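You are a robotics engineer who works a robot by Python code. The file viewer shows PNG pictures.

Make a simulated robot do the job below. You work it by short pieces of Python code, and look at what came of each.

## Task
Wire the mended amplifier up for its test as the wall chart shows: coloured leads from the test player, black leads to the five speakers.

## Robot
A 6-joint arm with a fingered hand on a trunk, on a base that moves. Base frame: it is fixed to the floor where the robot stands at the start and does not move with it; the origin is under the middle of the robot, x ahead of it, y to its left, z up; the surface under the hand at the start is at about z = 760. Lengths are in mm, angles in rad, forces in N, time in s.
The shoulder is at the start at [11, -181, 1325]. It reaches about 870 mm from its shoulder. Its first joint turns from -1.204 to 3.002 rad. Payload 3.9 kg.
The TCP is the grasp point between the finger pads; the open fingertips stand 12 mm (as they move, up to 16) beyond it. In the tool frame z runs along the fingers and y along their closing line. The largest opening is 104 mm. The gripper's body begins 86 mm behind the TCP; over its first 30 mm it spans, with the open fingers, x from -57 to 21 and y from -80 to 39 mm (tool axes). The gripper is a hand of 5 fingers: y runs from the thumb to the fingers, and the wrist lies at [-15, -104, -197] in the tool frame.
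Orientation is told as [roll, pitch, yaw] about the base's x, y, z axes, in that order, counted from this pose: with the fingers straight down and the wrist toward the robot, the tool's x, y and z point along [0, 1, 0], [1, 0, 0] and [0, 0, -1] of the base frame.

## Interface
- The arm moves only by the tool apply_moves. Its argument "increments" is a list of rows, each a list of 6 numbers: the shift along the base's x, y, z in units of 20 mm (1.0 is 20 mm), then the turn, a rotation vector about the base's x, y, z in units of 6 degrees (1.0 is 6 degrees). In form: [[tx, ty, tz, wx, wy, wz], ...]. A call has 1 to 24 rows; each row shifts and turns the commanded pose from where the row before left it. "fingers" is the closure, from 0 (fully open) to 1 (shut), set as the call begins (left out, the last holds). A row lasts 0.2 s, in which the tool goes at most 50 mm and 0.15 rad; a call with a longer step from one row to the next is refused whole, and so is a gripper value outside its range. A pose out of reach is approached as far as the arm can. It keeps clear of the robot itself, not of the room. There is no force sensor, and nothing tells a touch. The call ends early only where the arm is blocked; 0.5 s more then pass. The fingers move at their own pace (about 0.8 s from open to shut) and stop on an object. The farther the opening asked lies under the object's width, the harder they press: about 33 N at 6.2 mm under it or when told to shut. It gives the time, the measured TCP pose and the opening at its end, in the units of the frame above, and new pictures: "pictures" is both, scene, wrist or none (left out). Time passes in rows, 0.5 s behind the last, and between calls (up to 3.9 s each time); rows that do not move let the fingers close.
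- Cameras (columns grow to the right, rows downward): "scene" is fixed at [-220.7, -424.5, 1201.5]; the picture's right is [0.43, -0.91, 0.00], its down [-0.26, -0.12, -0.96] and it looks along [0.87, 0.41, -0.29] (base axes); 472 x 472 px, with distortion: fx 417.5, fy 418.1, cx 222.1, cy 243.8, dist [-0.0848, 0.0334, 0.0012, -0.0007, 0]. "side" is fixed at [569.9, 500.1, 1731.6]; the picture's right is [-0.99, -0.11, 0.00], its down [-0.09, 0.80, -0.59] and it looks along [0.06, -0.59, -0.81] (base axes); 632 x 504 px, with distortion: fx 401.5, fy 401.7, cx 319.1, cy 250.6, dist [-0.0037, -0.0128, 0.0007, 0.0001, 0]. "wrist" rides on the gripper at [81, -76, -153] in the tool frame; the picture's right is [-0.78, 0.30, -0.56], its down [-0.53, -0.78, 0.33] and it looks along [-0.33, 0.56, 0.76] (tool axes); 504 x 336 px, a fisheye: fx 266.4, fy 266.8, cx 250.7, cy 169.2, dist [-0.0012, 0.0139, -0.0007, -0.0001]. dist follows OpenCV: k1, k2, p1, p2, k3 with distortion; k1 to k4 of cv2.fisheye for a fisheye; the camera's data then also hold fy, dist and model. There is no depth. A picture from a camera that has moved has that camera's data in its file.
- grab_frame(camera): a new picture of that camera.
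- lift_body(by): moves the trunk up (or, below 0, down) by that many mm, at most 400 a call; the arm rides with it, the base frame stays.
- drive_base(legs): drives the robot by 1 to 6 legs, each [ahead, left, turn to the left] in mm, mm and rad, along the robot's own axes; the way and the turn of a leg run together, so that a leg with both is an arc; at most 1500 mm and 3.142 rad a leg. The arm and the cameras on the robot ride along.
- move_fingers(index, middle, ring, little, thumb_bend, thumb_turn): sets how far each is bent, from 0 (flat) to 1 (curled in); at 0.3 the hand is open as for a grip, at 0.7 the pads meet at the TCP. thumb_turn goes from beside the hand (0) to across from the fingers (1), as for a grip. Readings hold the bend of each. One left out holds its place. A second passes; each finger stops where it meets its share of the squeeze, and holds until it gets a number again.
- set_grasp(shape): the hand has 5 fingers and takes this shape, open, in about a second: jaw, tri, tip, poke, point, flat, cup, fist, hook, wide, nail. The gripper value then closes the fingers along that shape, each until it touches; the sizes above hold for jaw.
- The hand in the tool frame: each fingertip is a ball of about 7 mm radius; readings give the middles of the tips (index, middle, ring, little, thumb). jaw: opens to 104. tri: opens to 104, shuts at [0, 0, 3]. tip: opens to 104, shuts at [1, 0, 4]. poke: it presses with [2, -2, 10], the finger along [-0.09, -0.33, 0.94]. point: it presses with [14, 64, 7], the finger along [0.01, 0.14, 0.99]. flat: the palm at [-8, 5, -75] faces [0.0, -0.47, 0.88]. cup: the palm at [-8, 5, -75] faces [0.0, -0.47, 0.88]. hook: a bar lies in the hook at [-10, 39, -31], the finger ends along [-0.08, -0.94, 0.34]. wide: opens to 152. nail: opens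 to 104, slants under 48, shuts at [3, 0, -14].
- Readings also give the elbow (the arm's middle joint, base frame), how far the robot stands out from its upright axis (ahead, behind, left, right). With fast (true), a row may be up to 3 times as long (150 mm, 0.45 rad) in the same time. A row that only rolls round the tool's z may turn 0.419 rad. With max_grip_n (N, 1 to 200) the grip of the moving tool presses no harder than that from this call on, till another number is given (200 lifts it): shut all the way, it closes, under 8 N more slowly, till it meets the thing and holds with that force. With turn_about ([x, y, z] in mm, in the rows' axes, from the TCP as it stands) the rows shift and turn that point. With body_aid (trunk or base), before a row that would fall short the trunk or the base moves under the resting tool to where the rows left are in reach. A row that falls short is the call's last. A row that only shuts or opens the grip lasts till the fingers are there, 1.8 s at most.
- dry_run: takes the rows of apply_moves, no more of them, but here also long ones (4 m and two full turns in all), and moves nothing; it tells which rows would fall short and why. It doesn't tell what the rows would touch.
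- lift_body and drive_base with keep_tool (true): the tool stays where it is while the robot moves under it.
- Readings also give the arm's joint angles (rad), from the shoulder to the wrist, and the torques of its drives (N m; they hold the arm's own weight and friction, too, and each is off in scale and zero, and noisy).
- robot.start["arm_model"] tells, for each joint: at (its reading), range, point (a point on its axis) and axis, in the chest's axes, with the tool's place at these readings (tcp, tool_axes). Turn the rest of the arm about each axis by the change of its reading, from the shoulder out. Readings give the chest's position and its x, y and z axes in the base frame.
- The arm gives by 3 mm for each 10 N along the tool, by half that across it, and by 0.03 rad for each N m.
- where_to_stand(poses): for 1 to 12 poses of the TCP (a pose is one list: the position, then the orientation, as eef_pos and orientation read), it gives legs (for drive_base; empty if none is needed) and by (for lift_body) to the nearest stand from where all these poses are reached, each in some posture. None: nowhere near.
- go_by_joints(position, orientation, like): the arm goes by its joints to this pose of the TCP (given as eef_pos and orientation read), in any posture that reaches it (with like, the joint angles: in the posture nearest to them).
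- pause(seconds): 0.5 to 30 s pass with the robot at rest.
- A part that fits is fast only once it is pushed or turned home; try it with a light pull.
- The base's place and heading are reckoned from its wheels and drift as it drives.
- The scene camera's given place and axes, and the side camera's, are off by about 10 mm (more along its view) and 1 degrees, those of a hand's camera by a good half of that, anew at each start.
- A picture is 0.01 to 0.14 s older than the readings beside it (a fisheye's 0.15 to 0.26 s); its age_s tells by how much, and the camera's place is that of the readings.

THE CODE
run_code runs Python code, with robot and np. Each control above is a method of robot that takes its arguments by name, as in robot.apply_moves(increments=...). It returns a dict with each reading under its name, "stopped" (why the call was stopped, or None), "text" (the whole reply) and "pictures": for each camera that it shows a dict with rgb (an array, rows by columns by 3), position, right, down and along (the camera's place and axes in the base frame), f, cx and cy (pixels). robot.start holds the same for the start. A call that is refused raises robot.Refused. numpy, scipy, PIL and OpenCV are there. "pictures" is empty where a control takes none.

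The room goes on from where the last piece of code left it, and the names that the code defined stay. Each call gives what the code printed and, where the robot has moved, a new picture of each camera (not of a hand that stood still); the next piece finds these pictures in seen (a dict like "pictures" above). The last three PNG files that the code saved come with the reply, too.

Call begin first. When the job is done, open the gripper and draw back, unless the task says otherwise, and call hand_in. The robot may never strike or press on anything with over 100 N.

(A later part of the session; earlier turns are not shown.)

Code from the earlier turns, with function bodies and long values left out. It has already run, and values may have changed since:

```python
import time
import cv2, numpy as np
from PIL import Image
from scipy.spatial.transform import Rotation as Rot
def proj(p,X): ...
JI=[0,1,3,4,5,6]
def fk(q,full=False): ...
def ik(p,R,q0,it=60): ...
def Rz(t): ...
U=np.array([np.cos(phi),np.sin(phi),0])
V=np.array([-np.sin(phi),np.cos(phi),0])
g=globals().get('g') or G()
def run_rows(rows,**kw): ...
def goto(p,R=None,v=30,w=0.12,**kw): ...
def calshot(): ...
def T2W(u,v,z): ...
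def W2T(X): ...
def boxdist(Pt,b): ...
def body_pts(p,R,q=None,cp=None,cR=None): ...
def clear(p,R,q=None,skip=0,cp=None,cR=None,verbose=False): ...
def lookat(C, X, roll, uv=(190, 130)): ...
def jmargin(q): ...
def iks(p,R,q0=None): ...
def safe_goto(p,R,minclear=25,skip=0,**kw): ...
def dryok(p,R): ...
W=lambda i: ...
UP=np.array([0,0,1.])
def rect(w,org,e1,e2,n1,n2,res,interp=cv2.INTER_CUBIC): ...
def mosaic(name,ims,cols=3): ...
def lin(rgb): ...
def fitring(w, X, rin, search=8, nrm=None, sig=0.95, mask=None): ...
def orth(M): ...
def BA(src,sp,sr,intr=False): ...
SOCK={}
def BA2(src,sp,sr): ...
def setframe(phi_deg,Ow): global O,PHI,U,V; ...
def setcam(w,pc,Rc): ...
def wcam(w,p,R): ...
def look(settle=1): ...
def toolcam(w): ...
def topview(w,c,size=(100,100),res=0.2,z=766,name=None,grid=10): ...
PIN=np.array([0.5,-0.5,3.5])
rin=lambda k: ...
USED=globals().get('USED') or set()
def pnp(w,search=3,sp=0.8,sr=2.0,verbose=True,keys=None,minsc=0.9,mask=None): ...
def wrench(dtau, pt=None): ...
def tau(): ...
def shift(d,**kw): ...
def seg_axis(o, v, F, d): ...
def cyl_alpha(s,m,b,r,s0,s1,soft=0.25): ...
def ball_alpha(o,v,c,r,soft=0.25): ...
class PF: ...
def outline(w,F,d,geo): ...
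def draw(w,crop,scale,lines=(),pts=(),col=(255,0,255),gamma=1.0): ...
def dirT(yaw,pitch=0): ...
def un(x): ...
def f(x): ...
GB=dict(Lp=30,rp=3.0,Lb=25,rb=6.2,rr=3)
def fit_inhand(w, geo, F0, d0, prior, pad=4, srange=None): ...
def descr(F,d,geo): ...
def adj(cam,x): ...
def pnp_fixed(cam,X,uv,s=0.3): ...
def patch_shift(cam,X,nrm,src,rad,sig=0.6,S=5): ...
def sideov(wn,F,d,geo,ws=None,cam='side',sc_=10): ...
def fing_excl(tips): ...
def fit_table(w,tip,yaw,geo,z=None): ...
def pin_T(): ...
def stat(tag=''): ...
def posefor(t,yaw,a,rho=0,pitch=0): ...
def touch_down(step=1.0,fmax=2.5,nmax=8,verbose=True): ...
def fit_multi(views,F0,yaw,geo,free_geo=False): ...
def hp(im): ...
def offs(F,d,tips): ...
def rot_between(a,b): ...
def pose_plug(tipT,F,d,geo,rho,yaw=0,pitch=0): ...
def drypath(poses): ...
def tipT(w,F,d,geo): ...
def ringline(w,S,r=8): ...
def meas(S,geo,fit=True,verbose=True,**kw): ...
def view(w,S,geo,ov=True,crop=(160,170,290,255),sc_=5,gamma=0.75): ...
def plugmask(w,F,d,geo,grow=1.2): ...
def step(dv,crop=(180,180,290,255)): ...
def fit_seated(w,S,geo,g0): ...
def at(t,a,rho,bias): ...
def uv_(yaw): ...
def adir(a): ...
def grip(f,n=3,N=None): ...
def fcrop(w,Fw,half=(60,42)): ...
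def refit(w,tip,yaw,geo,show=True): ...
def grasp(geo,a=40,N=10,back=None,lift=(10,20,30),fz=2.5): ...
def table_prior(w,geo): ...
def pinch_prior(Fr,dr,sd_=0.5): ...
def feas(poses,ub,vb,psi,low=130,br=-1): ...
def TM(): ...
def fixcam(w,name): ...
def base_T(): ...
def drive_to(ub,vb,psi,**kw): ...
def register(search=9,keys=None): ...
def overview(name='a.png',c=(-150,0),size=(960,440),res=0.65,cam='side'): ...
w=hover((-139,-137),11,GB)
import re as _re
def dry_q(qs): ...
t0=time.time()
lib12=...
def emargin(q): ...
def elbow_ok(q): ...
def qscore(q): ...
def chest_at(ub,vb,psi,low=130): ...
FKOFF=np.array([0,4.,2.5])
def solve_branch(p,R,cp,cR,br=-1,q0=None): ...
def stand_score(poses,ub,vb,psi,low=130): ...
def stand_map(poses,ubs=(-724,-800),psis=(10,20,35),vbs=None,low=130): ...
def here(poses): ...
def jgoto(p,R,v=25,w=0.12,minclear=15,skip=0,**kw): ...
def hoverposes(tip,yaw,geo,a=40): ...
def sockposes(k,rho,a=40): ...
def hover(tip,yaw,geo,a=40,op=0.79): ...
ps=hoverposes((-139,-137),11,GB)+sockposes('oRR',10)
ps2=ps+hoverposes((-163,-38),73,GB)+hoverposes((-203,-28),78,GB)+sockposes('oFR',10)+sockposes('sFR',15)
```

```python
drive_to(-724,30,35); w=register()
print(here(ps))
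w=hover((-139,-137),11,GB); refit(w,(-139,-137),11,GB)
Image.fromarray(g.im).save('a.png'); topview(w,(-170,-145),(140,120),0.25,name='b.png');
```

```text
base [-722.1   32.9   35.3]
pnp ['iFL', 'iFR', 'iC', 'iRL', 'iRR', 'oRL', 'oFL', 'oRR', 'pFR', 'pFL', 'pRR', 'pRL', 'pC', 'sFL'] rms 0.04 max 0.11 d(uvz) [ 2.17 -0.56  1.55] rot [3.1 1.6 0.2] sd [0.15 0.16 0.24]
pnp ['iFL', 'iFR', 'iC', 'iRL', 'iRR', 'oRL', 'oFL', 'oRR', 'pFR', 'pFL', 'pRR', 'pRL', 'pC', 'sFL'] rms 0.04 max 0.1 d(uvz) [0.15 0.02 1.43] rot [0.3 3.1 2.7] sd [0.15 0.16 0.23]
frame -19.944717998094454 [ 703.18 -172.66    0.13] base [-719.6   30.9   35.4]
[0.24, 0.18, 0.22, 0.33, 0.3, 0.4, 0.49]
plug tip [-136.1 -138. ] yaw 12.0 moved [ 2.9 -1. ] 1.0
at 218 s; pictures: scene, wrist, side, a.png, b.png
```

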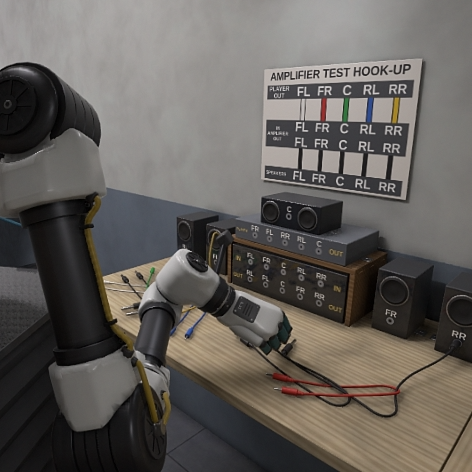

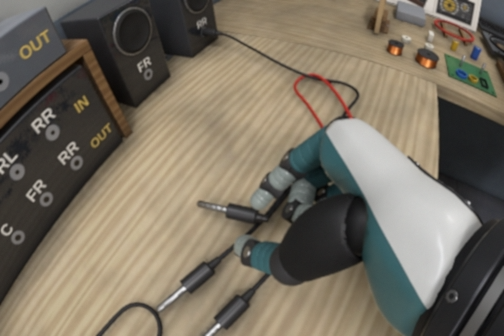

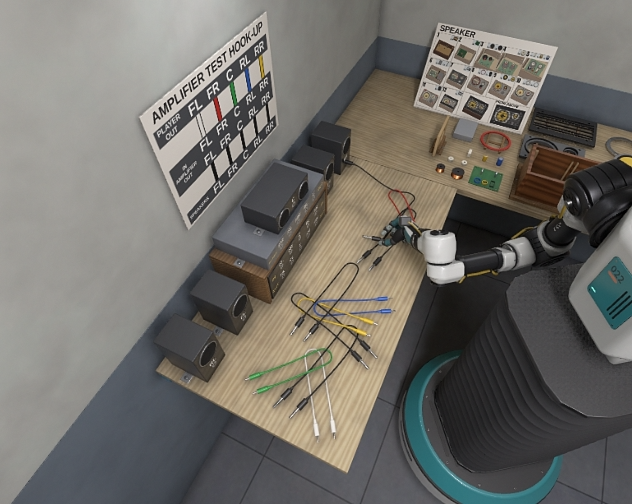

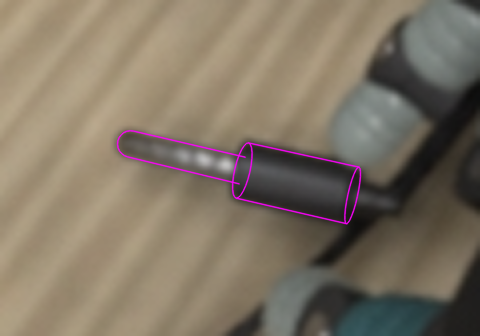

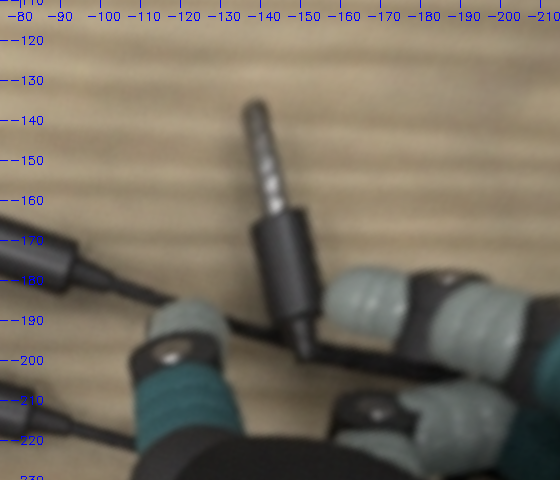

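```python
ok=grasp(GB,back=11.5)
```

```text
plug tip [-135.5 -137.7] yaw 12.1 moved [0.6 0.3] 0.1
touch z 770.3 [-1.7  0.3  3.3]
shut pin [-178.3 -144.3  769.7] open 10.9 idx [ 1.2 10.   3.9] thb [  0.5 -12.5   2.2] tau [ 2.7   4.25  6.55 -0.81  0.07 -0.01]
table tip [30.72  0.57 33.67] F [ 8.27 -0.05 13.77] tilt 41.5 side 1.2 grip at 12.7, axis below 3.1
lift  tip [30.   -1.91 34.27] F [ 7.68 -1.09 14.25] tilt 41.9 side -1.6 open 11.2
lift  tip [30.15 -2.02 34.29] F [ 7.86 -1.1  14.22] tilt 42.0 side -1.8 open 11.2
lift  tip [31.14  0.82 34.28] F [ 8.55 -0.27 14.57] tilt 41.1 side 2.1 open 10.2
at 232 s; pictures: scene, wrist, side, a.png
```

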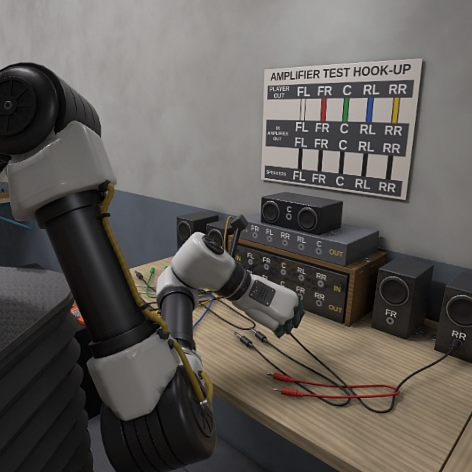

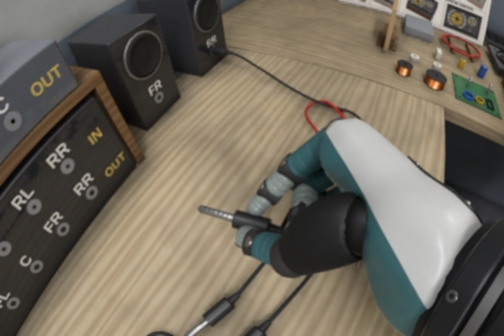

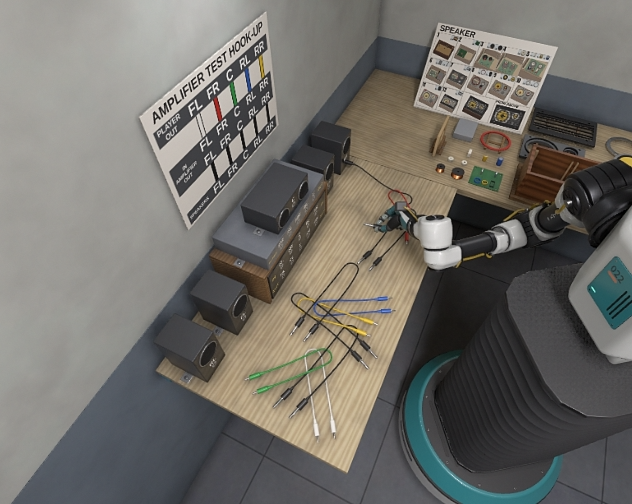

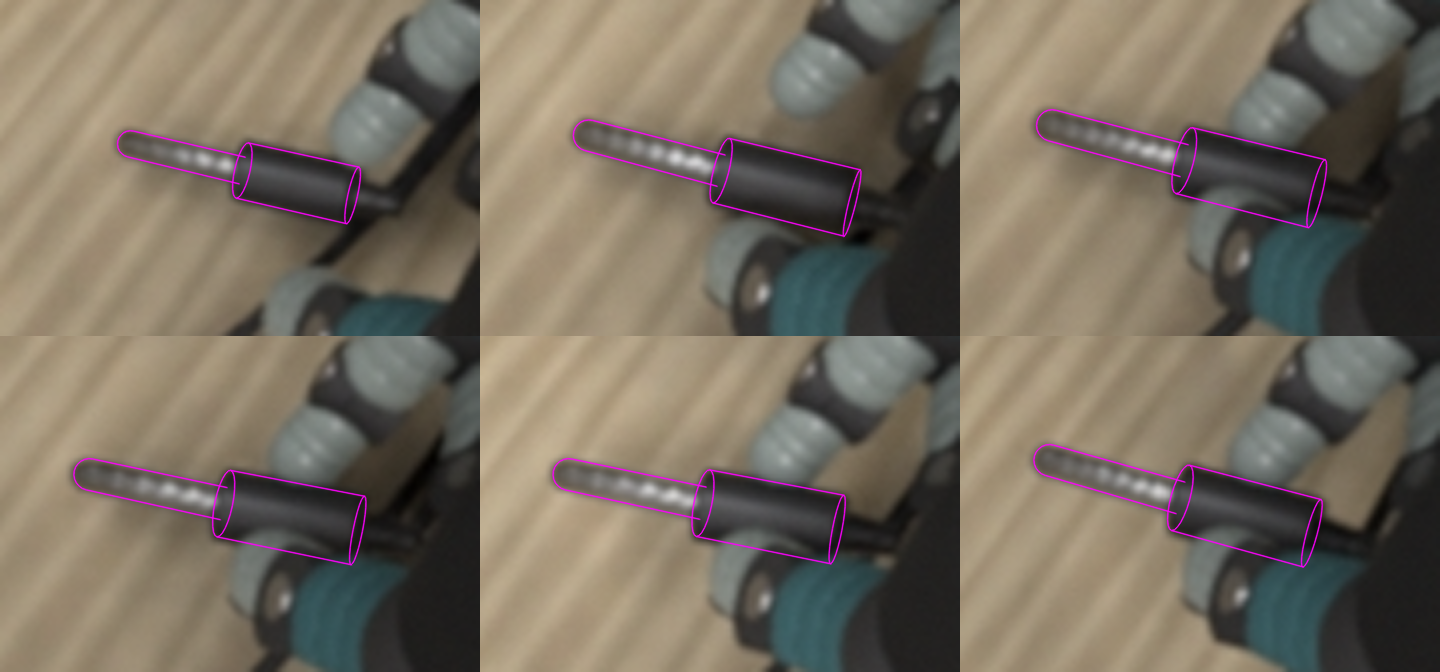

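```python
lib13 = r'''
def tipT(w,F,d,geo): return W2T(w['p']+w['R']@(F+d*geo['Lp']))
def ringline(w,S,r=8):
    t=np.linspace(0,2*np.pi,25)[:,None]; return proj(w,T2W(*S)+r*(np.cos(t)*V+np.sin(t)*UP))
def view(w,S,geo,ov=True,crop=(175,178,295,262),sc_=4,gamma=0.75):
    return draw(w,crop,sc_,(outline(toolcam(w),g.F,g.d,geo)+[ringline(w,S)]) if ov else [],gamma=gamma)
def locate(geo=None,minsc=0.85):
    w=look(); m=plugmask(w,g.F,g.d,geo) if geo else None
    w0=dict(w); b=g.bias[0]*U+g.bias[1]*V+g.bias[2]*UP; w0=wcam(w0,w['p']+b,w['R']); w0['p']=w['p']+b
    w2=pnp(w0,verbose=False,mask=m,minsc=minsc,sp=1.0)
    if w2['nr']: 
        nb=W2T(w2['p'])-W2T(w['p']); g.bias=0.5*g.bias+0.5*nb
    g.wm=w2; return w2
def meas(S,geo,fit=True,tag=''):
    w=locate(geo)
    if fit: g.F,g.d,s=fit_inhand(w,geo,g.F,g.d,pinch_prior(g.FA,g.dA,0.3))
    rel=tipT(w,g.F,g.d,geo)-S; dw=w['R']@g.d; ang=np.degrees([np.arcsin(dw@V),np.arcsin(dw@UP)])
    print(tag,'rings',w['nr'],(descr(g.F,g.d,geo) if fit else ''),'| rel',rel.round(1),'ang',ang.round(1)); return w,rel,ang
def approach(k,geo,rho,so=14,via=(-70,0,25),v=15):
    S=SOCK[k]; g.bias=np.zeros(3)
    if via is not None and jgoto(*pose_plug(S+via,g.F,g.d,geo,rho),v=v,w=0.08) is None: raise RuntimeError('no approach')
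    goto(*pose_plug(S+[-so-16,0,0],g.F,g.d,geo,rho),v=10); w,rel,ang=meas(S,geo); ims=[view(w,S,geo)]
    if abs(g.d@g.dA)<0.96: mosaic('a.png',ims); raise RuntimeError('plug swivelled')
    p,R=pose_plug(S+[-so,0,0],g.F,g.d,geo,rho); goto(p+g.p-w['p'],R,v=8)
    for it in range(4):
        w,rel,ang=meas(S,geo)
        if np.hypot(rel[1],rel[2])<0.6 or it==3: break
        shift((0.5,-rel[1]*0.8,-rel[2]*0.8))
    ims.append(view(w,S,geo)); g.ims=ims; g.rel=rel; mosaic('a.png',ims); return rel
def feed(k,geo,fstop=5,maxdepth=None,off=(0,0),st=2.0):
    S=SOCK[k]; rel=g.rel; ims=g.ims; off=np.array([0,off[0],off[1]],float); maxdepth=maxdepth or geo['Lp']-2
    shift(np.array([-4.5,0,0])+off-rel,n=2); w,rel,ang=meas(S,geo,False); t0=tau(); g.t0=t0
    if np.hypot(*(rel-off)[1:])>0.6 and w['nr']: shift(np.array([0.5,-(rel-off)[1]*0.8,-(rel-off)[2]*0.8])); w,rel,ang=meas(S,geo,False)
    ims.append(view(w,S,geo,False)); log=[]
    for it in range(20):
        c=np.clip(-(rel-off)*0.5,-0.7,0.7); shift((st,c[1],c[2])); w=locate(geo,0.8); rel=tipT(w,g.F,g.d,geo)-S; Fz=wrench(tau()-t0)
        log.append('%s F%.1f'%(rel.round(1),Fz[0]))
        if it in (1,3): ims.append(view(w,S,geo,False))
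        if Fz[0]<-fstop or rel[0]>maxdepth: break
    print(' '.join(log)); stat(); ims.append(view(w,S,geo,False)); mosaic('a.png',ims); g.rel=rel; return rel,Fz
'''
open('lib13.py','w').write(lib13); exec(lib13)
approach('oRR',GB,10); feed('oRR',GB)
```

```text
rings 8 tip [30.47 -0.63 35.49] F [ 7.43  0.15 16.29] tilt 39.8 side -1.5 | rel [-33.4   0.   -1.4] ang [3.1 2. ]
 rings 7 tip [30.78 -0.93 34.35] F [ 8.27 -0.9  14.52] tilt 41.4 side -0.1 | rel [-14.3  -0.5  -0.1] ang [-1.4 -2. ]
 rings 7  | rel [-3.7  0.   0.4] ang [-1.4 -2.1]
[-2.2  0.4  0.6] F-0.2 [-0.7  0.2 -0.6] F0.5 [1.2 0.7 0.2] F0.5 [ 3.8 -0.  -0.3] F-0.1 [ 6.1 -0.  -0.3] F0.2 [ 7.2 -0.4  0.7] F-0.0 [ 9.3  0.1 -0.6] F-0.1 [ 9.9 -0.3  0.2] F-1.2 [11.6 -0.4  0.1] F-3.0 [12.3 -0.4 -0.2] F-5.1
 pin [ -27.9 -103.9  796.1] open 9.7 idx [ 1.1 10.9  4.8] thb [  0.1 -11.3   1.5] tau [13.67  7.4   7.95 -1.75  1.08  0.19]
at 250 s; pictures: scene, wrist, side, a.png
```

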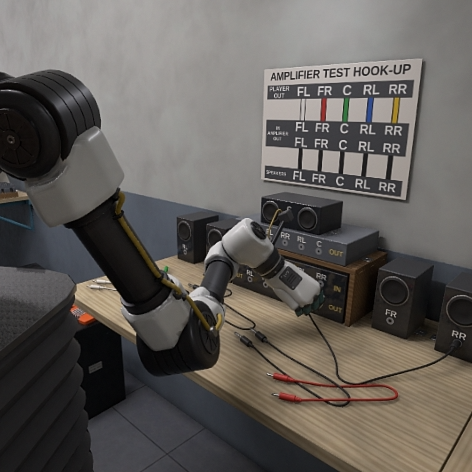

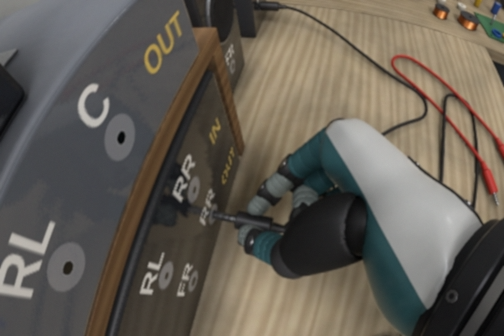

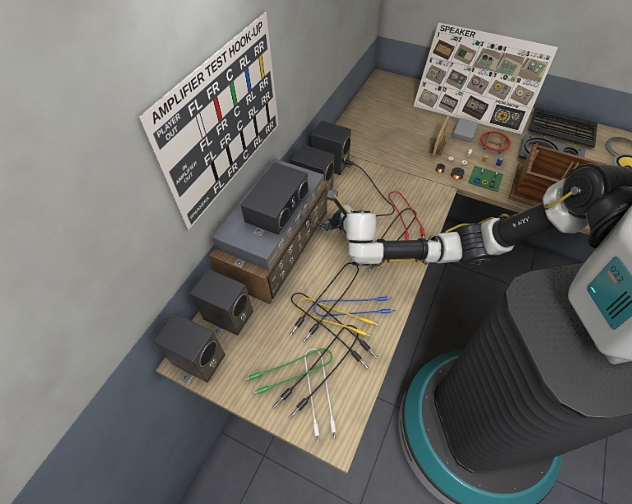

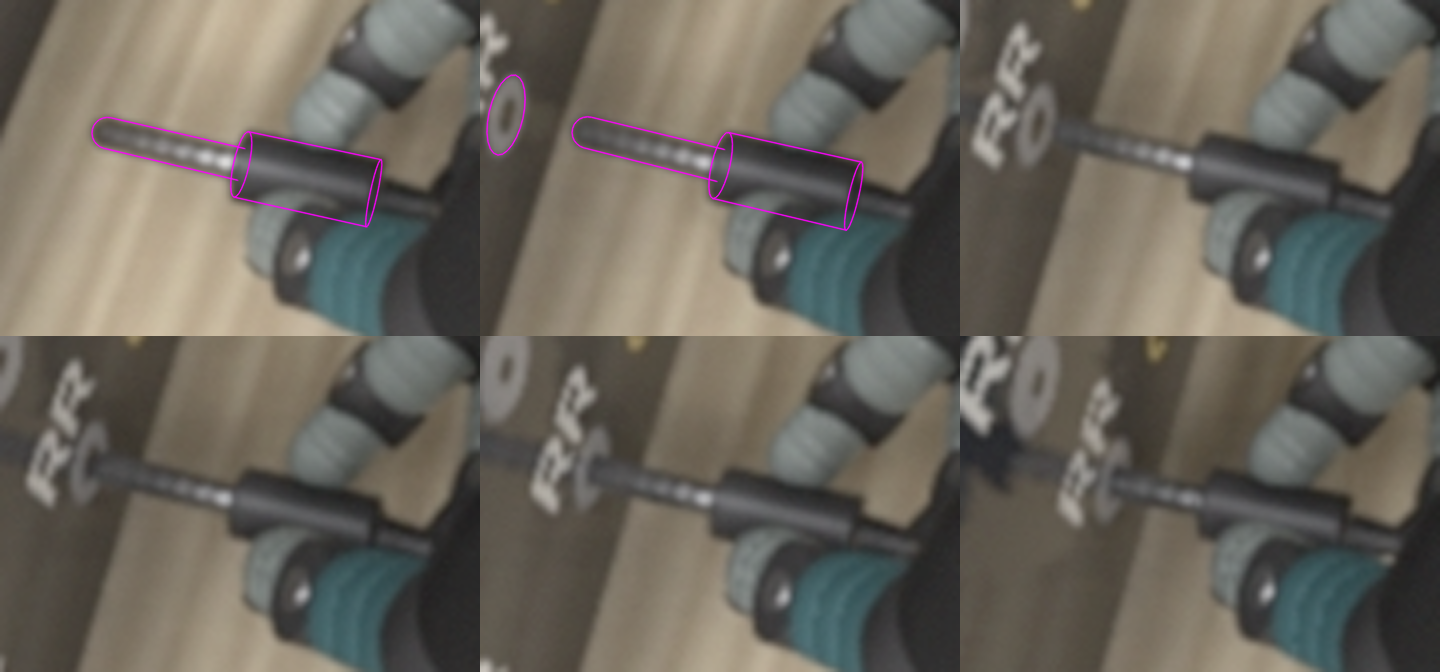

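```python
lib14 = r'''
def deeper(k,geo,fstop=7.5,depth=18,nmax=6):
    S=SOCK[k]; rel=g.rel; log=[]
    for it in range(nmax):
        c=np.clip(-rel*0.5,-0.7,0.7); shift((2,c[1],c[2])); w=locate(geo,0.8); rel=tipT(w,g.F,g.d,geo)-S; Fz=wrench(tau()-g.t0); log.append('%s F%.1f'%(rel.round(1),Fz[0]))
        if Fz[0]<-fstop or rel[0]>depth: break
    print(' '.join(log)); g.rel=rel; g.ims.append(view(w,S,geo,False)); return rel
def pinloc(minsc=0.85):
    w=locate(None,minsc); return w,W2T(w['p']+w['R']@PIN)
def regrip(k,geo,gap=None,unload=True):
    S=SOCK[k]; USED.add(k); gap=geo['Lp']-g.rel[0]+1.5 if gap is None else gap
    if unload:
        Fz=wrench(tau()-g.t0); shift((max(Fz[0]*0.5,-5),0,0))
    grip(geo['rel'],3); w,e=pinloc()
    tgt=S+[-gap-geo['Lb']-12,0,0]; shift(np.array([tgt[0]-e[0],tgt[1]-e[1],0]),n=3); w,e=pinloc()
    gp,dv,dy=fit_seated(w,S,geo,gap); print('gap %.1f dv %.1f yaw %.1f'%(gp,dv,dy))
    g.ims=[draw(w,(165,175,295,262),4,outline(w,T2W(*(S+[-gp,dv,0])),dirT(dy),geo)[:2],gamma=0.75)]
    if abs(gp-gap)>6: mosaic('a.png',g.ims); raise RuntimeError('gap?')
    dv=float(np.clip(dv,-2,2)) if w['nr']<2 else 0.0
    tgt=S+[-gp-geo['Lb']-9.5,dv,geo.get('dz',-0.3)]; shift(tgt-e); w,e=pinloc()
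    if np.hypot(*(tgt-e)[1:])>0.9: shift((tgt-e)*[0,0.8,0.8]); w,e=pinloc()
    g.t0=tau(); g.tgt=tgt; grip(1.0,4,10); stat('regrip'); g.gap=gp
def pushhome(k,geo,fmax=19,nmax=24):
    S=SOCK[k]; log=[]; w,e=pinloc(); g.ims.append(draw(w,(165,175,295,262),4,gamma=0.75)); b=e-pin_T(); e0=e.copy()
    for it in range(nmax):
        c=np.clip((g.tgt-e)*0.5,-0.8,0.8); shift((2,c[1],c[2])); e=pin_T()+b; Fz=wrench(tau()-g.t0); log.append('%.1f:%.0f'%(e[0]-S[0]+geo['Lb'],-Fz[0]))
        if Fz[0]<-fmax or e[0]-S[0]+geo['Lb']>1: break
    w,e=pinloc(); print(' '.join(log)); print('end rel',(e-S+[geo['Lb'],0,0]).round(1),Fz.round(1)); stat(); g.ims.append(draw(w,(165,175,295,262),4,gamma=0.75)); mosaic('a.png',g.ims)
    return e[0]-S[0]+geo['Lb'],Fz
def release(k,geo,pull=2.0,out=((-6,0,0),(-8,0,16),(-10,4,10))):
    S=SOCK[k]; Fz=wrench(tau()-g.t0); shift((min(0,(Fz[0]+5)*0.55),0,0),n=2)
    for it in range(6):
        Fz=wrench(tau()-g.t0)
        if Fz[0]>pull: break
        shift((-1.5,0,0))
    print('pull',Fz.round(1)); shift((1,0,0)); grip(geo['rel'],3)
    for o in out: shift(o,n=2)
    w=locate(None); gp=fit_seated(w,S,geo,0); print('final gap',np.round(gp,1),'rings',w['nr'])
    g.ims.append(draw(w,(160,175,290,262),4,gamma=0.7)); mosaic('a.png',g.ims); return gp
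'''
open('lib14.py','w').write(lib14); exec(lib14)
GB['rel']=0.81
deeper('oRR',GB); regrip('oRR',GB); e,Fz=pushhome('oRR',GB)
```

```text
[13.9 -0.1 -0.5] F-6.4 [16.6 -0.3 -0.2] F-4.6 [19.1 -0.4 -0.5] F-5.8
gap 12.5 dv 0.5 yaw -0.3
regrip pin [ -43.8 -102.8  794.2] open 0.1 idx [2.1 0.4 3.6] thb [-1. -5.  4.] tau [ 8.91  5.38  6.22 -0.72 -0.33 -0.04]
-21.2:6 -21.2:11 -22.5:13 -22.4:17 -21.3:21
end rel [-20.6  -1.    0.4] [-21.4  -1.6   9.1]
 pin [ -42.5 -104.3  792.8] open 0.1 idx [2.4 1.1 3.2] thb [-1.9 -4.9  4.1] tau [14.61  8.01  5.82 -0.54  3.3   0.27]
at 263 s; pictures: scene, wrist, side, a.png
```

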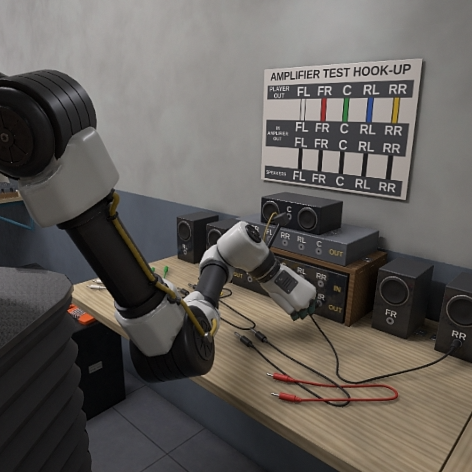

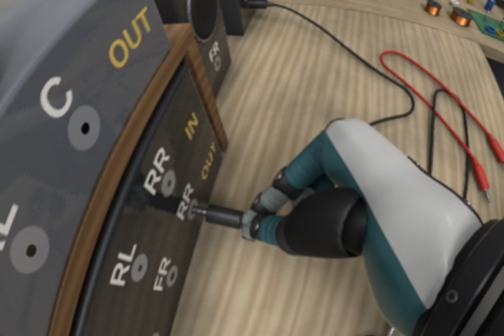

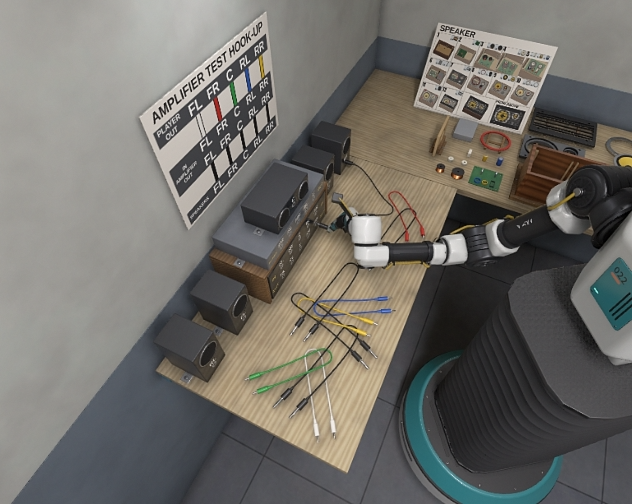

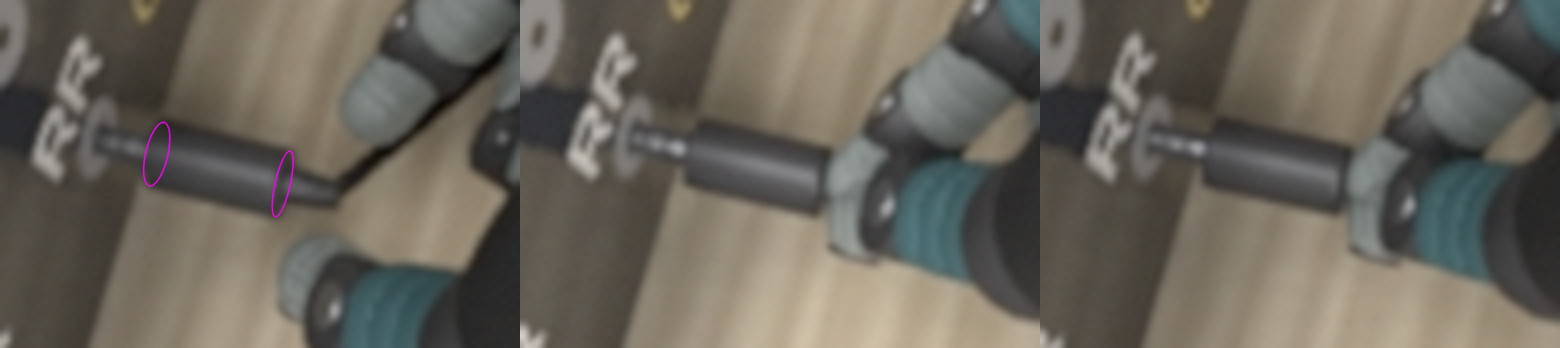

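```python
shift((-10,0,2),n=2); print(wrench(tau()-g.t0)); grip(0.81,3); stat()
k='oRR';S=SOCK[k]
w,e=pinloc(); gp,dv,dy=fit_seated(w,S,GB,12); print(gp,dv,dy,e-S)
tgt=S+[-gp-25-10,0,-0.5]; shift(tgt-e); w,e=pinloc(); print(e-tgt)
if np.hypot(*(tgt-e)[1:])>0.7: shift((tgt-e)*[0,0.8,0.8]); w,e=pinloc(); print(e-tgt)
g.t0=tau(); g.tgt=tgt; g.ims=[draw(w,(165,175,295,262),4,gamma=0.75)]
grip(0.94,4,15); stat(); print(wrench(tau()-g.t0))
w,e=pinloc(); print(e-tgt); g.ims.append(draw(w,(165,175,295,262),4,gamma=0.75)); mosaic('a.png',g.ims)
```

```text
[-3.08 -1.98  5.42]
 pin [ -42.8 -102.2  789.3] open 19.1 idx [-0.3 18.   5.5] thb [  0.4 -17.6   2.6] tau [11.01  6.41  7.61 -1.48  0.19  0.12]
12.438596467740386 0.22894272150692885 0.5711459010274034 [-45.63   1.44  -2.09]
[-0.48 -0.37  0.06]
 pin [ -44.6 -103.2  792.2] open 7.7 idx [0.7 9.4 3.5] thb [ -0.1 -12.    3.6] tau [10.59  6.17  7.59 -1.51  0.07  0.1 ]
[ 1.33 -0.62 -0.37]
[-0.1  -0.34 -0.01]
at 269 s; pictures: scene, wrist, side, a.png
```

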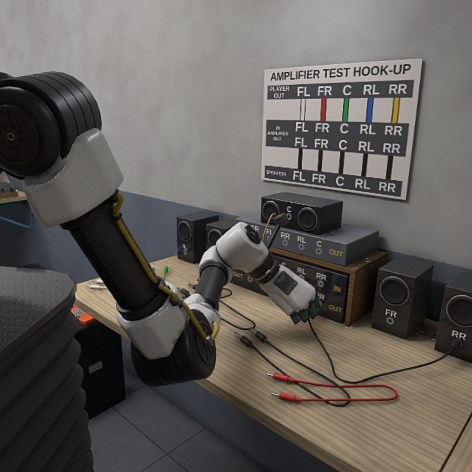

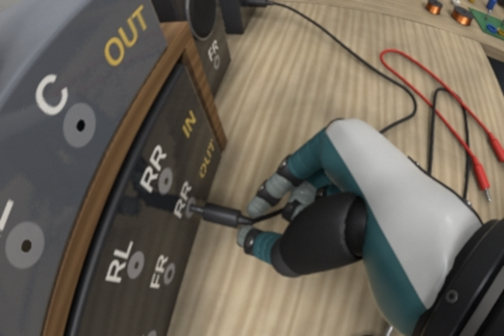

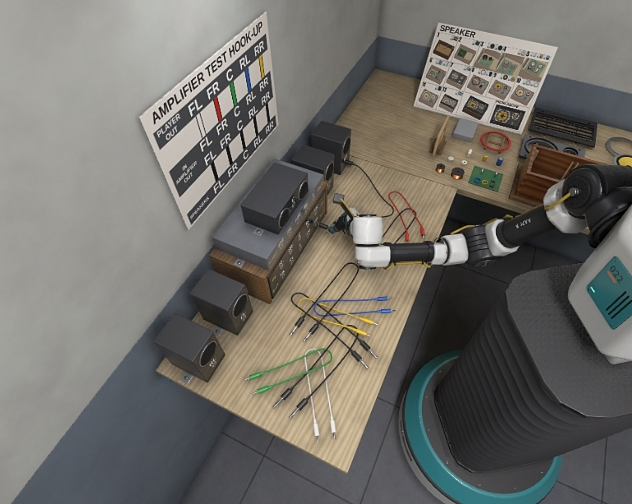

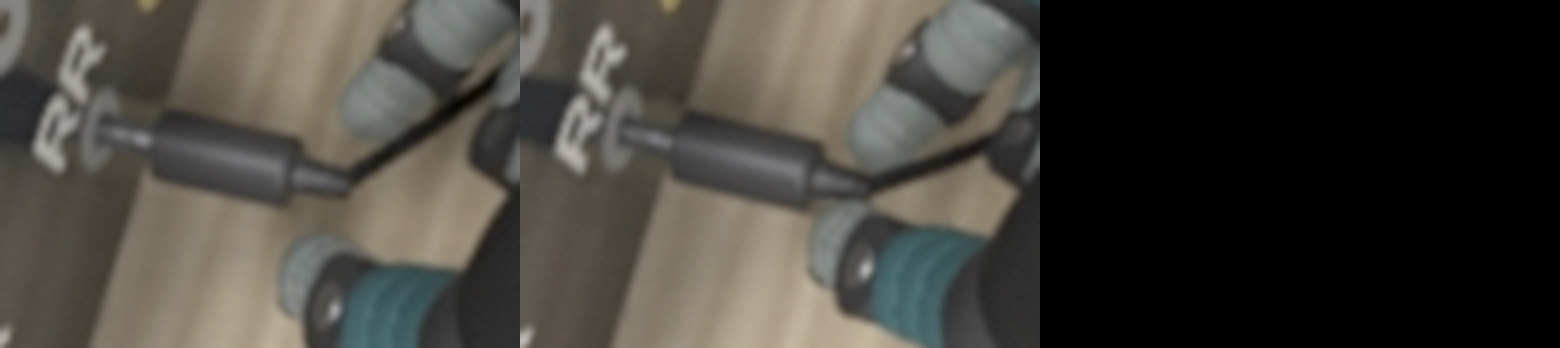

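```python
grip(0.965,3,15); stat(); print(wrench(tau()-g.t0))
def pushhome(k,geo,fmax=19,nmax=26):
    S=SOCK[k]; log=[]; w,e=pinloc(); g.ims.append(draw(w,(165,175,295,262),4,gamma=0.75)); b=e-pin_T(); e0=e.copy()
    for it in range(nmax):
        c=np.clip((g.tgt-e)*0.5,-0.8,0.8); shift((2,c[1],c[2])); e=pin_T()+b; Fz=wrench(tau()-g.t0); log.append('%.1f:%.0f/%.0f'%(e[0]-S[0]+geo['Lb'],-Fz[0],Fz[2]))
        if Fz[0]<-fmax or e[0]-S[0]+geo['Lb']>1: break
    w,e=pinloc(); print(' '.join(log)); print('end rel',(e-S+[geo['Lb'],0,0]).round(1),Fz.round(1)); stat(); g.ims.append(draw(w,(165,175,295,262),4,gamma=0.75)); mosaic('a.png',g.ims)
    return e[0]-S[0]+geo['Lb'],Fz
g.ims=[]; e,Fz=pushhome('oRR',GB)
```

```text
pin [ -44.9 -103.3  792.1] open 6.2 idx [2.6 6.9 3.5] thb [ 0.8 -7.6  2. ] tau [10.87  6.92  7.86 -1.58  0.17  0.12]
[ 0.59 -0.4  -0.76]
-23.6:1/-1 -22.4:3/-1 -19.8:3/-1 -20.0:6/0 -18.9:7/-0 -18.9:10/-0 -15.4:9/-0 -11.9:10/0 -10.7:9/-1 -9.3:10/0 -5.5:9/-0 -5.3:14/1 -5.0:17/1 -5.9:23/1
end rel [-5.   0.1  0.3] [-23.1  -1.4   1.2]
 pin [ -26.6 -102.2  792.8] open 0.1 idx [0.8 7.2 5.3] thb [-2.3 -7.6  2.5] tau [19.07 11.25  9.   -2.12  3.95  0.48]
at 280 s; pictures: scene, wrist, side, a.png
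```

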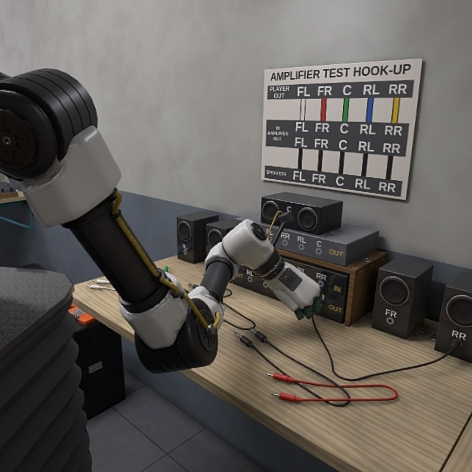

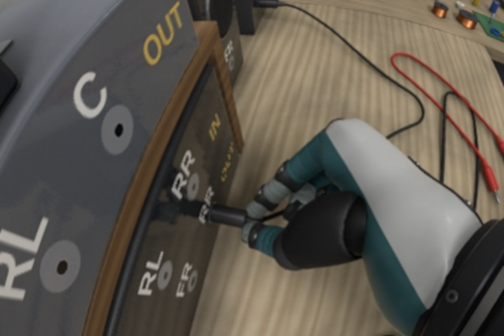

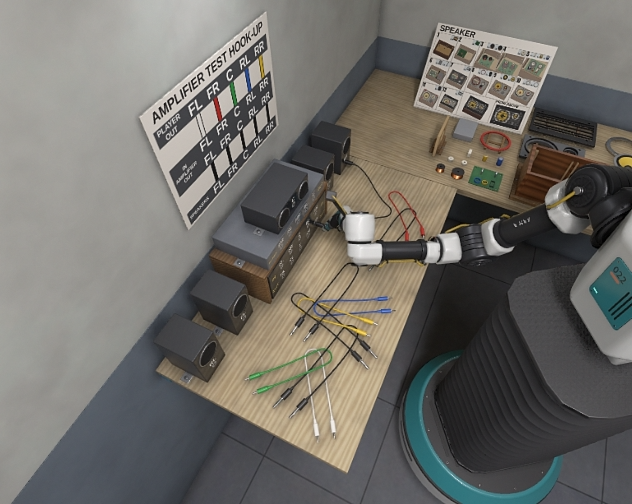

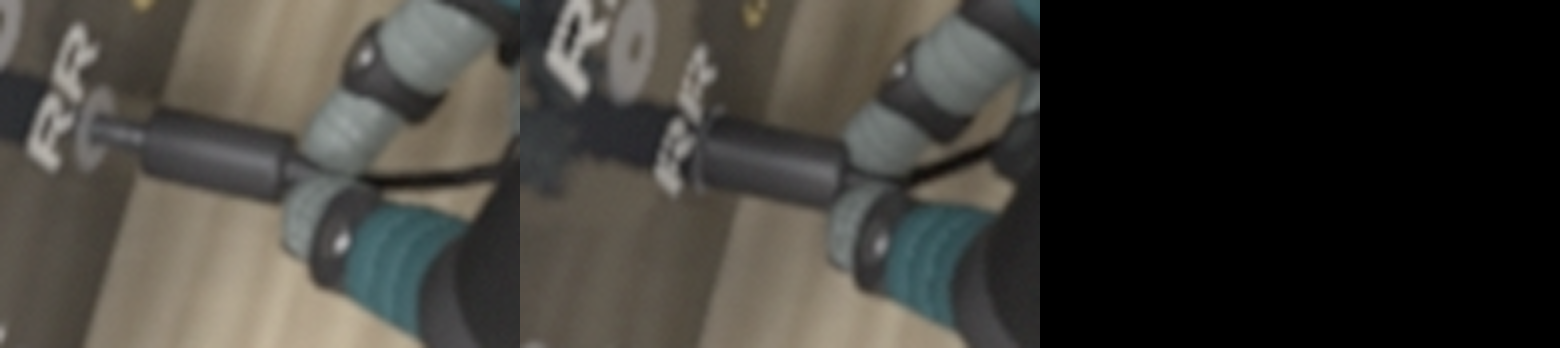

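```python
lib15 = r'''
def regrip(k,geo,gap=None,unload=True,behind=10):
    S=SOCK[k]; USED.add(k); gap=geo['Lp']-g.rel[0]+1.5 if gap is None else gap
    if unload:
        Fz=wrench(tau()-g.t0); shift((max(Fz[0]*0.5,-5),0,0))
    grip(geo['rel'],3); w,e=pinloc()
    tgt=S+[-gap-geo['Lb']-12,0,0]; shift(np.array([tgt[0]-e[0],tgt[1]-e[1],(tgt[2]-e[2])*0.5]),n=3); w,e=pinloc()
    gp,dv,dy=fit_seated(w,S,geo,gap); print('gap %.1f dv %.1f yaw %.1f'%(gp,dv,dy),'rings',w['nr'])
    g.ims=[draw(w,(165,175,295,262),4,outline(w,T2W(*(S+[-gp,dv,0])),dirT(dy),geo)[:2],gamma=0.75)]
    if abs(gp-gap)>6: mosaic('a.png',g.ims); raise RuntimeError('gap?')
    dv=float(np.clip(dv,-2,2)) if w['nr']<2 else 0.0
    tgt=S+[-gp-geo['Lb']-behind,dv,geo.get('dz',-0.5)]; shift(tgt-e); w,e=pinloc()
    for it in range(2):
        if np.hypot(*(tgt-e)[1:])>0.8: shift((tgt-e)*[0,0.8,0.8]); w,e=pinloc()
    g.t0=tau(); g.tgt=tgt; grip(0.92,2,15); grip(geo['push'],3,15); stat('regrip'); g.gap=gp
def pushhome(k,geo,fmax=19,nmax=26):
    S=SOCK[k]; log=[]; w,e=pinloc(); g.ims.append(draw(w,(165,175,295,262),4,gamma=0.75)); b=e-pin_T(); e0=e.copy()
    for it in range(nmax):
        c=np.clip((g.tgt-e)*0.5,-0.8,0.8); shift((2,c[1],c[2])); e=pin_T()+b; Fz=wrench(tau()-g.t0); log.append('%.1f:%.0f/%.0f'%(e[0]-S[0]+geo['Lb'],-Fz[0],Fz[2]))
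        if Fz[0]<-fmax or e[0]-S[0]+geo['Lb']>1: break
    w,e=pinloc(); print(' '.join(log)); print('end rel',(e-S+[geo['Lb'],0,0]).round(1),Fz.round(1)); stat(); g.ims.append(draw(w,(165,175,295,262),4,gamma=0.75)); mosaic('a.png',g.ims)
    return e[0]-S[0]+geo['Lb'],Fz
def release(k,geo,pull=1.5,out=((-6,0,0),(-8,0,16),(-10,4,10))):
    S=SOCK[k]; Fz=wrench(tau()-g.t0); shift((min(0,(Fz[0]+5)*0.5),0,0),n=2)
    for it in range(4):
        Fz=wrench(tau()-g.t0)
        if Fz[0]>pull: break
        shift((-1.5,0,0))
    print('pull',Fz.round(1)); grip(geo['rel'],3)
    for o in out: shift(o,n=2)
    w=locate(None); gp=fit_seated(w,S,geo,0); print('final gap',np.round(gp,1),'rings',w['nr'])
    g.ims.append(draw(w,(150,175,280,262),4,gamma=0.7)); mosaic('a.png',g.ims,2 if len(g.ims)==4 else 3); return gp
'''
open('lib15.py','w').write(lib15); exec(lib15)
GB['push']=0.96
release('oRR',GB)
print(here(hoverposes((-163,-38),73,GB)+hoverposes((-203,-28),78,GB)+sockposes('oFR',5)+sockposes('sFR',15)))
overview('b.png');
```

```text
pull [ 2.4 -2.  -1.2]
final gap [-0.4  0.4  0.6] rings 8
[None, None, np.float64(0.23), None, None, None, np.float64(0.18), None, 0.21, 0.31, 0.41, None, 0.2, 0.42]
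at 286 s; pictures: scene, wrist, side, a.png, b.png
```

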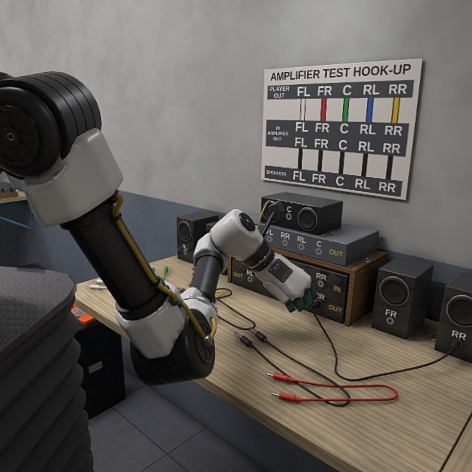

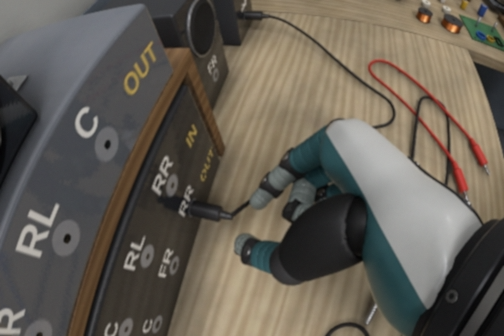

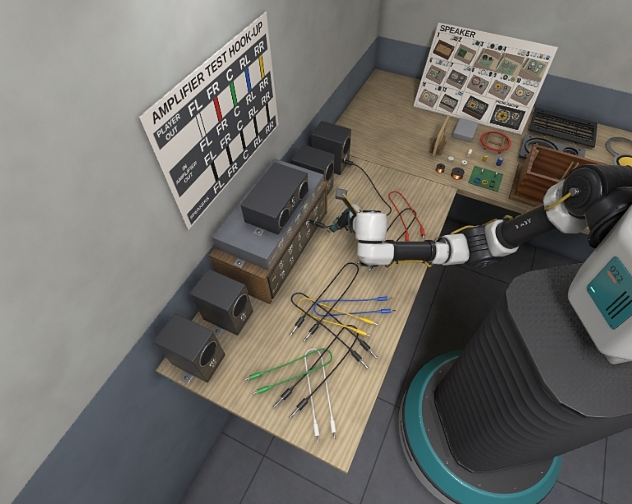

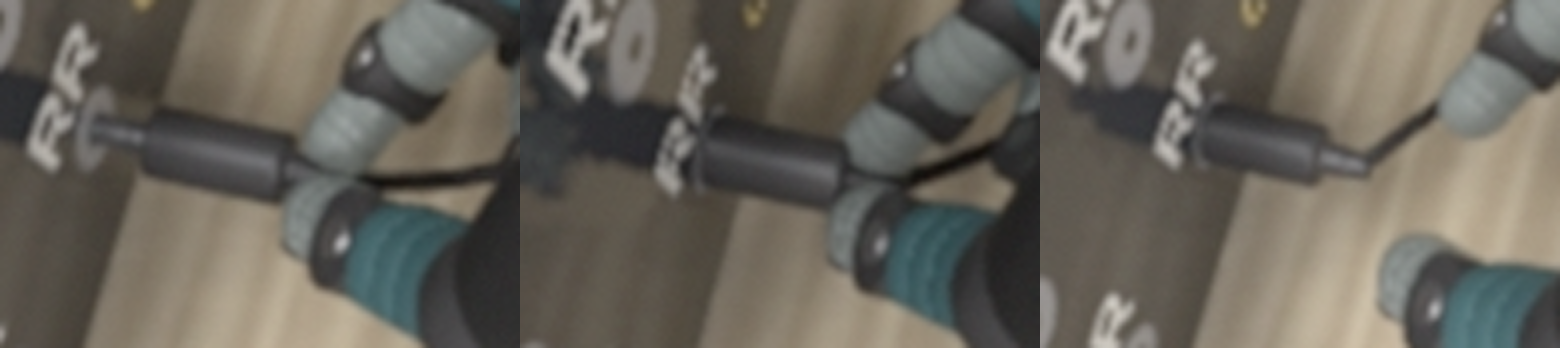

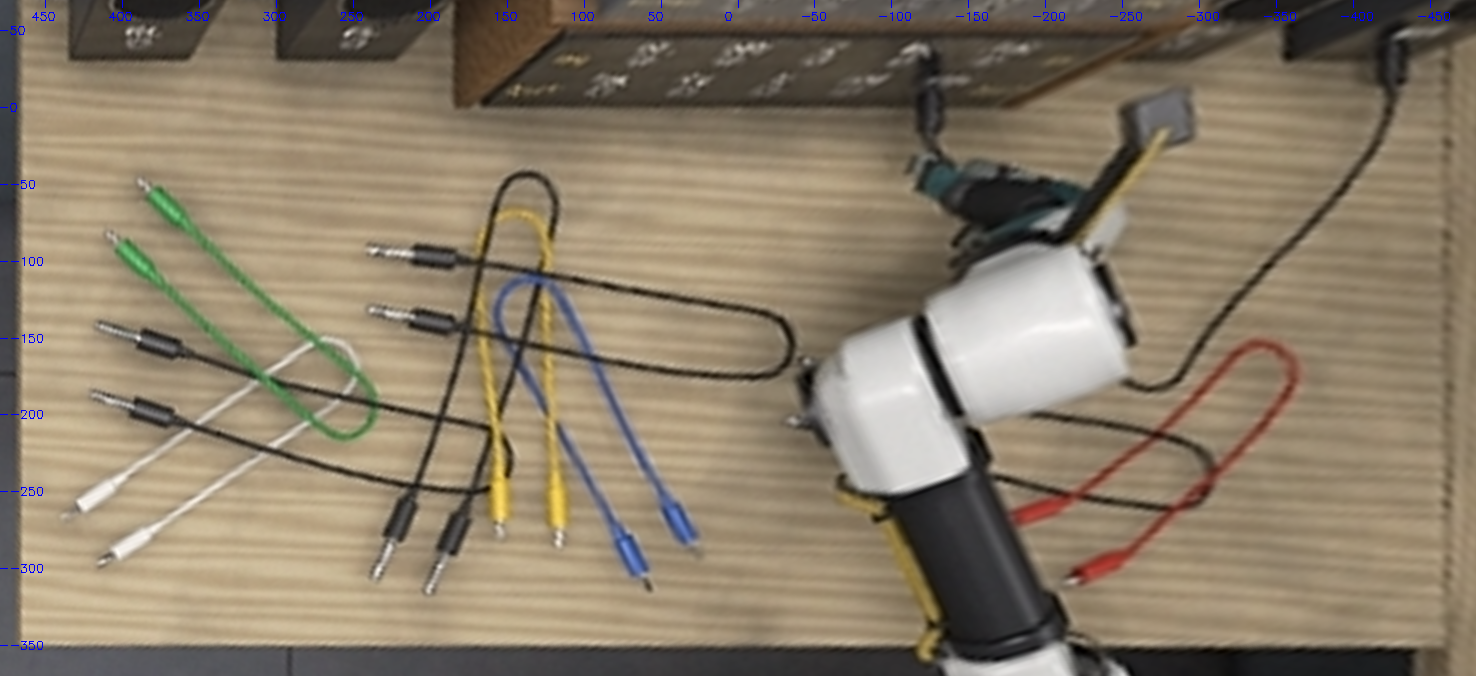

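```python
goto(*posefor((-110,-110,880),0,40,10),v=20)
ps2=hoverposes((-163,-38),73,GB)+hoverposes((-203,-28),78,GB)+sockposes('oFR',8)+sockposes('sFR',15)
stand_map(ps2,ubs=(-724,-770),psis=(20,25,30),vbs=range(-20,101,30))
```

```text
vb [-20, 10, 40, 70, 100]
-724  20  -7  -2   2   8   .
-724  25   0   4   .   .   .
-724  30   7   .   .   .   .
-770  20   3   7  13  15  12
-770  25  11  16  21   .   .
-770  30  19  24   .   .   .
at 287 s; pictures: scene, wrist, side
```

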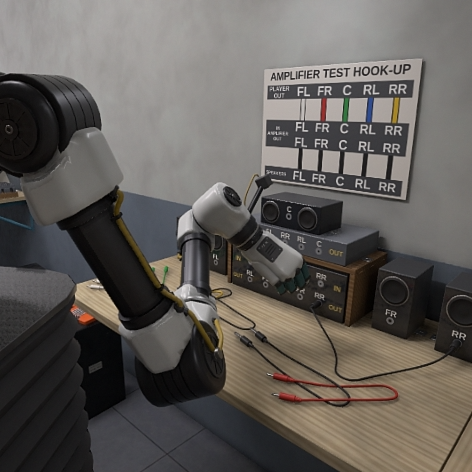

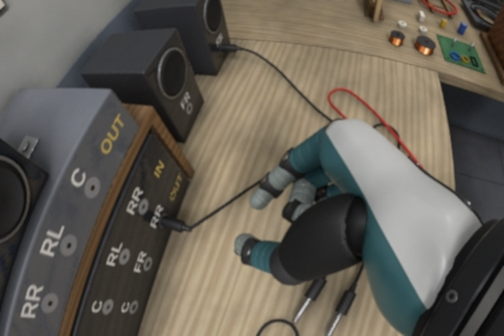

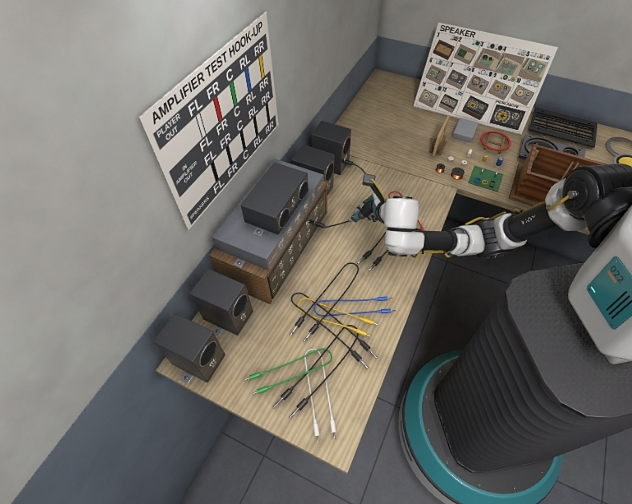

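```python
drive_to(-770,30,24)
jgoto(*posefor((-190,-70,870),70,40)); register()
w=hover((-163,-38),73,GB); refit(w,(-163,-38),73,GB)
Image.fromarray(g.im).save('a.png'); topview(w,(-185,-65),(140,120),0.25,name='b.png');
```

```text
base [-770.8   27.3   24.1]
pnp ['iFL', 'iFR', 'iC', 'iRL', 'iRR', 'oRL', 'oFL', 'oC', 'oFR', 'pFR', 'pFL', 'pRR', 'pRL', 'pC', 'sFR', 'sFL'] rms 0.05 max 0.1 d(uvz) [-3.21 -0.62  0.68] rot [ 1.8  3.5 -3.5] sd [0.12 0.11 0.18]
pnp ['iFL', 'iFR', 'iC', 'iRL', 'iRR', 'oRL', 'oFL', 'oC', 'oFR', 'pFR', 'pFL', 'pRR', 'pRL', 'pC', 'sFR', 'sFL'] rms 0.05 max 0.12 d(uvz) [-0.5  -0.42  0.45] rot [ 1.8  2.5 -0.1] sd [0.12 0.11 0.18]
frame -19.740019765554695 [ 707.   -172.2     0.13] base [-774.1   28.3   23.9]
plug tip [-166.4  -38.6] yaw 71.7 moved [-3.4 -0.6] -1.3
at 296 s; pictures: scene, wrist, side, a.png, b.png
```

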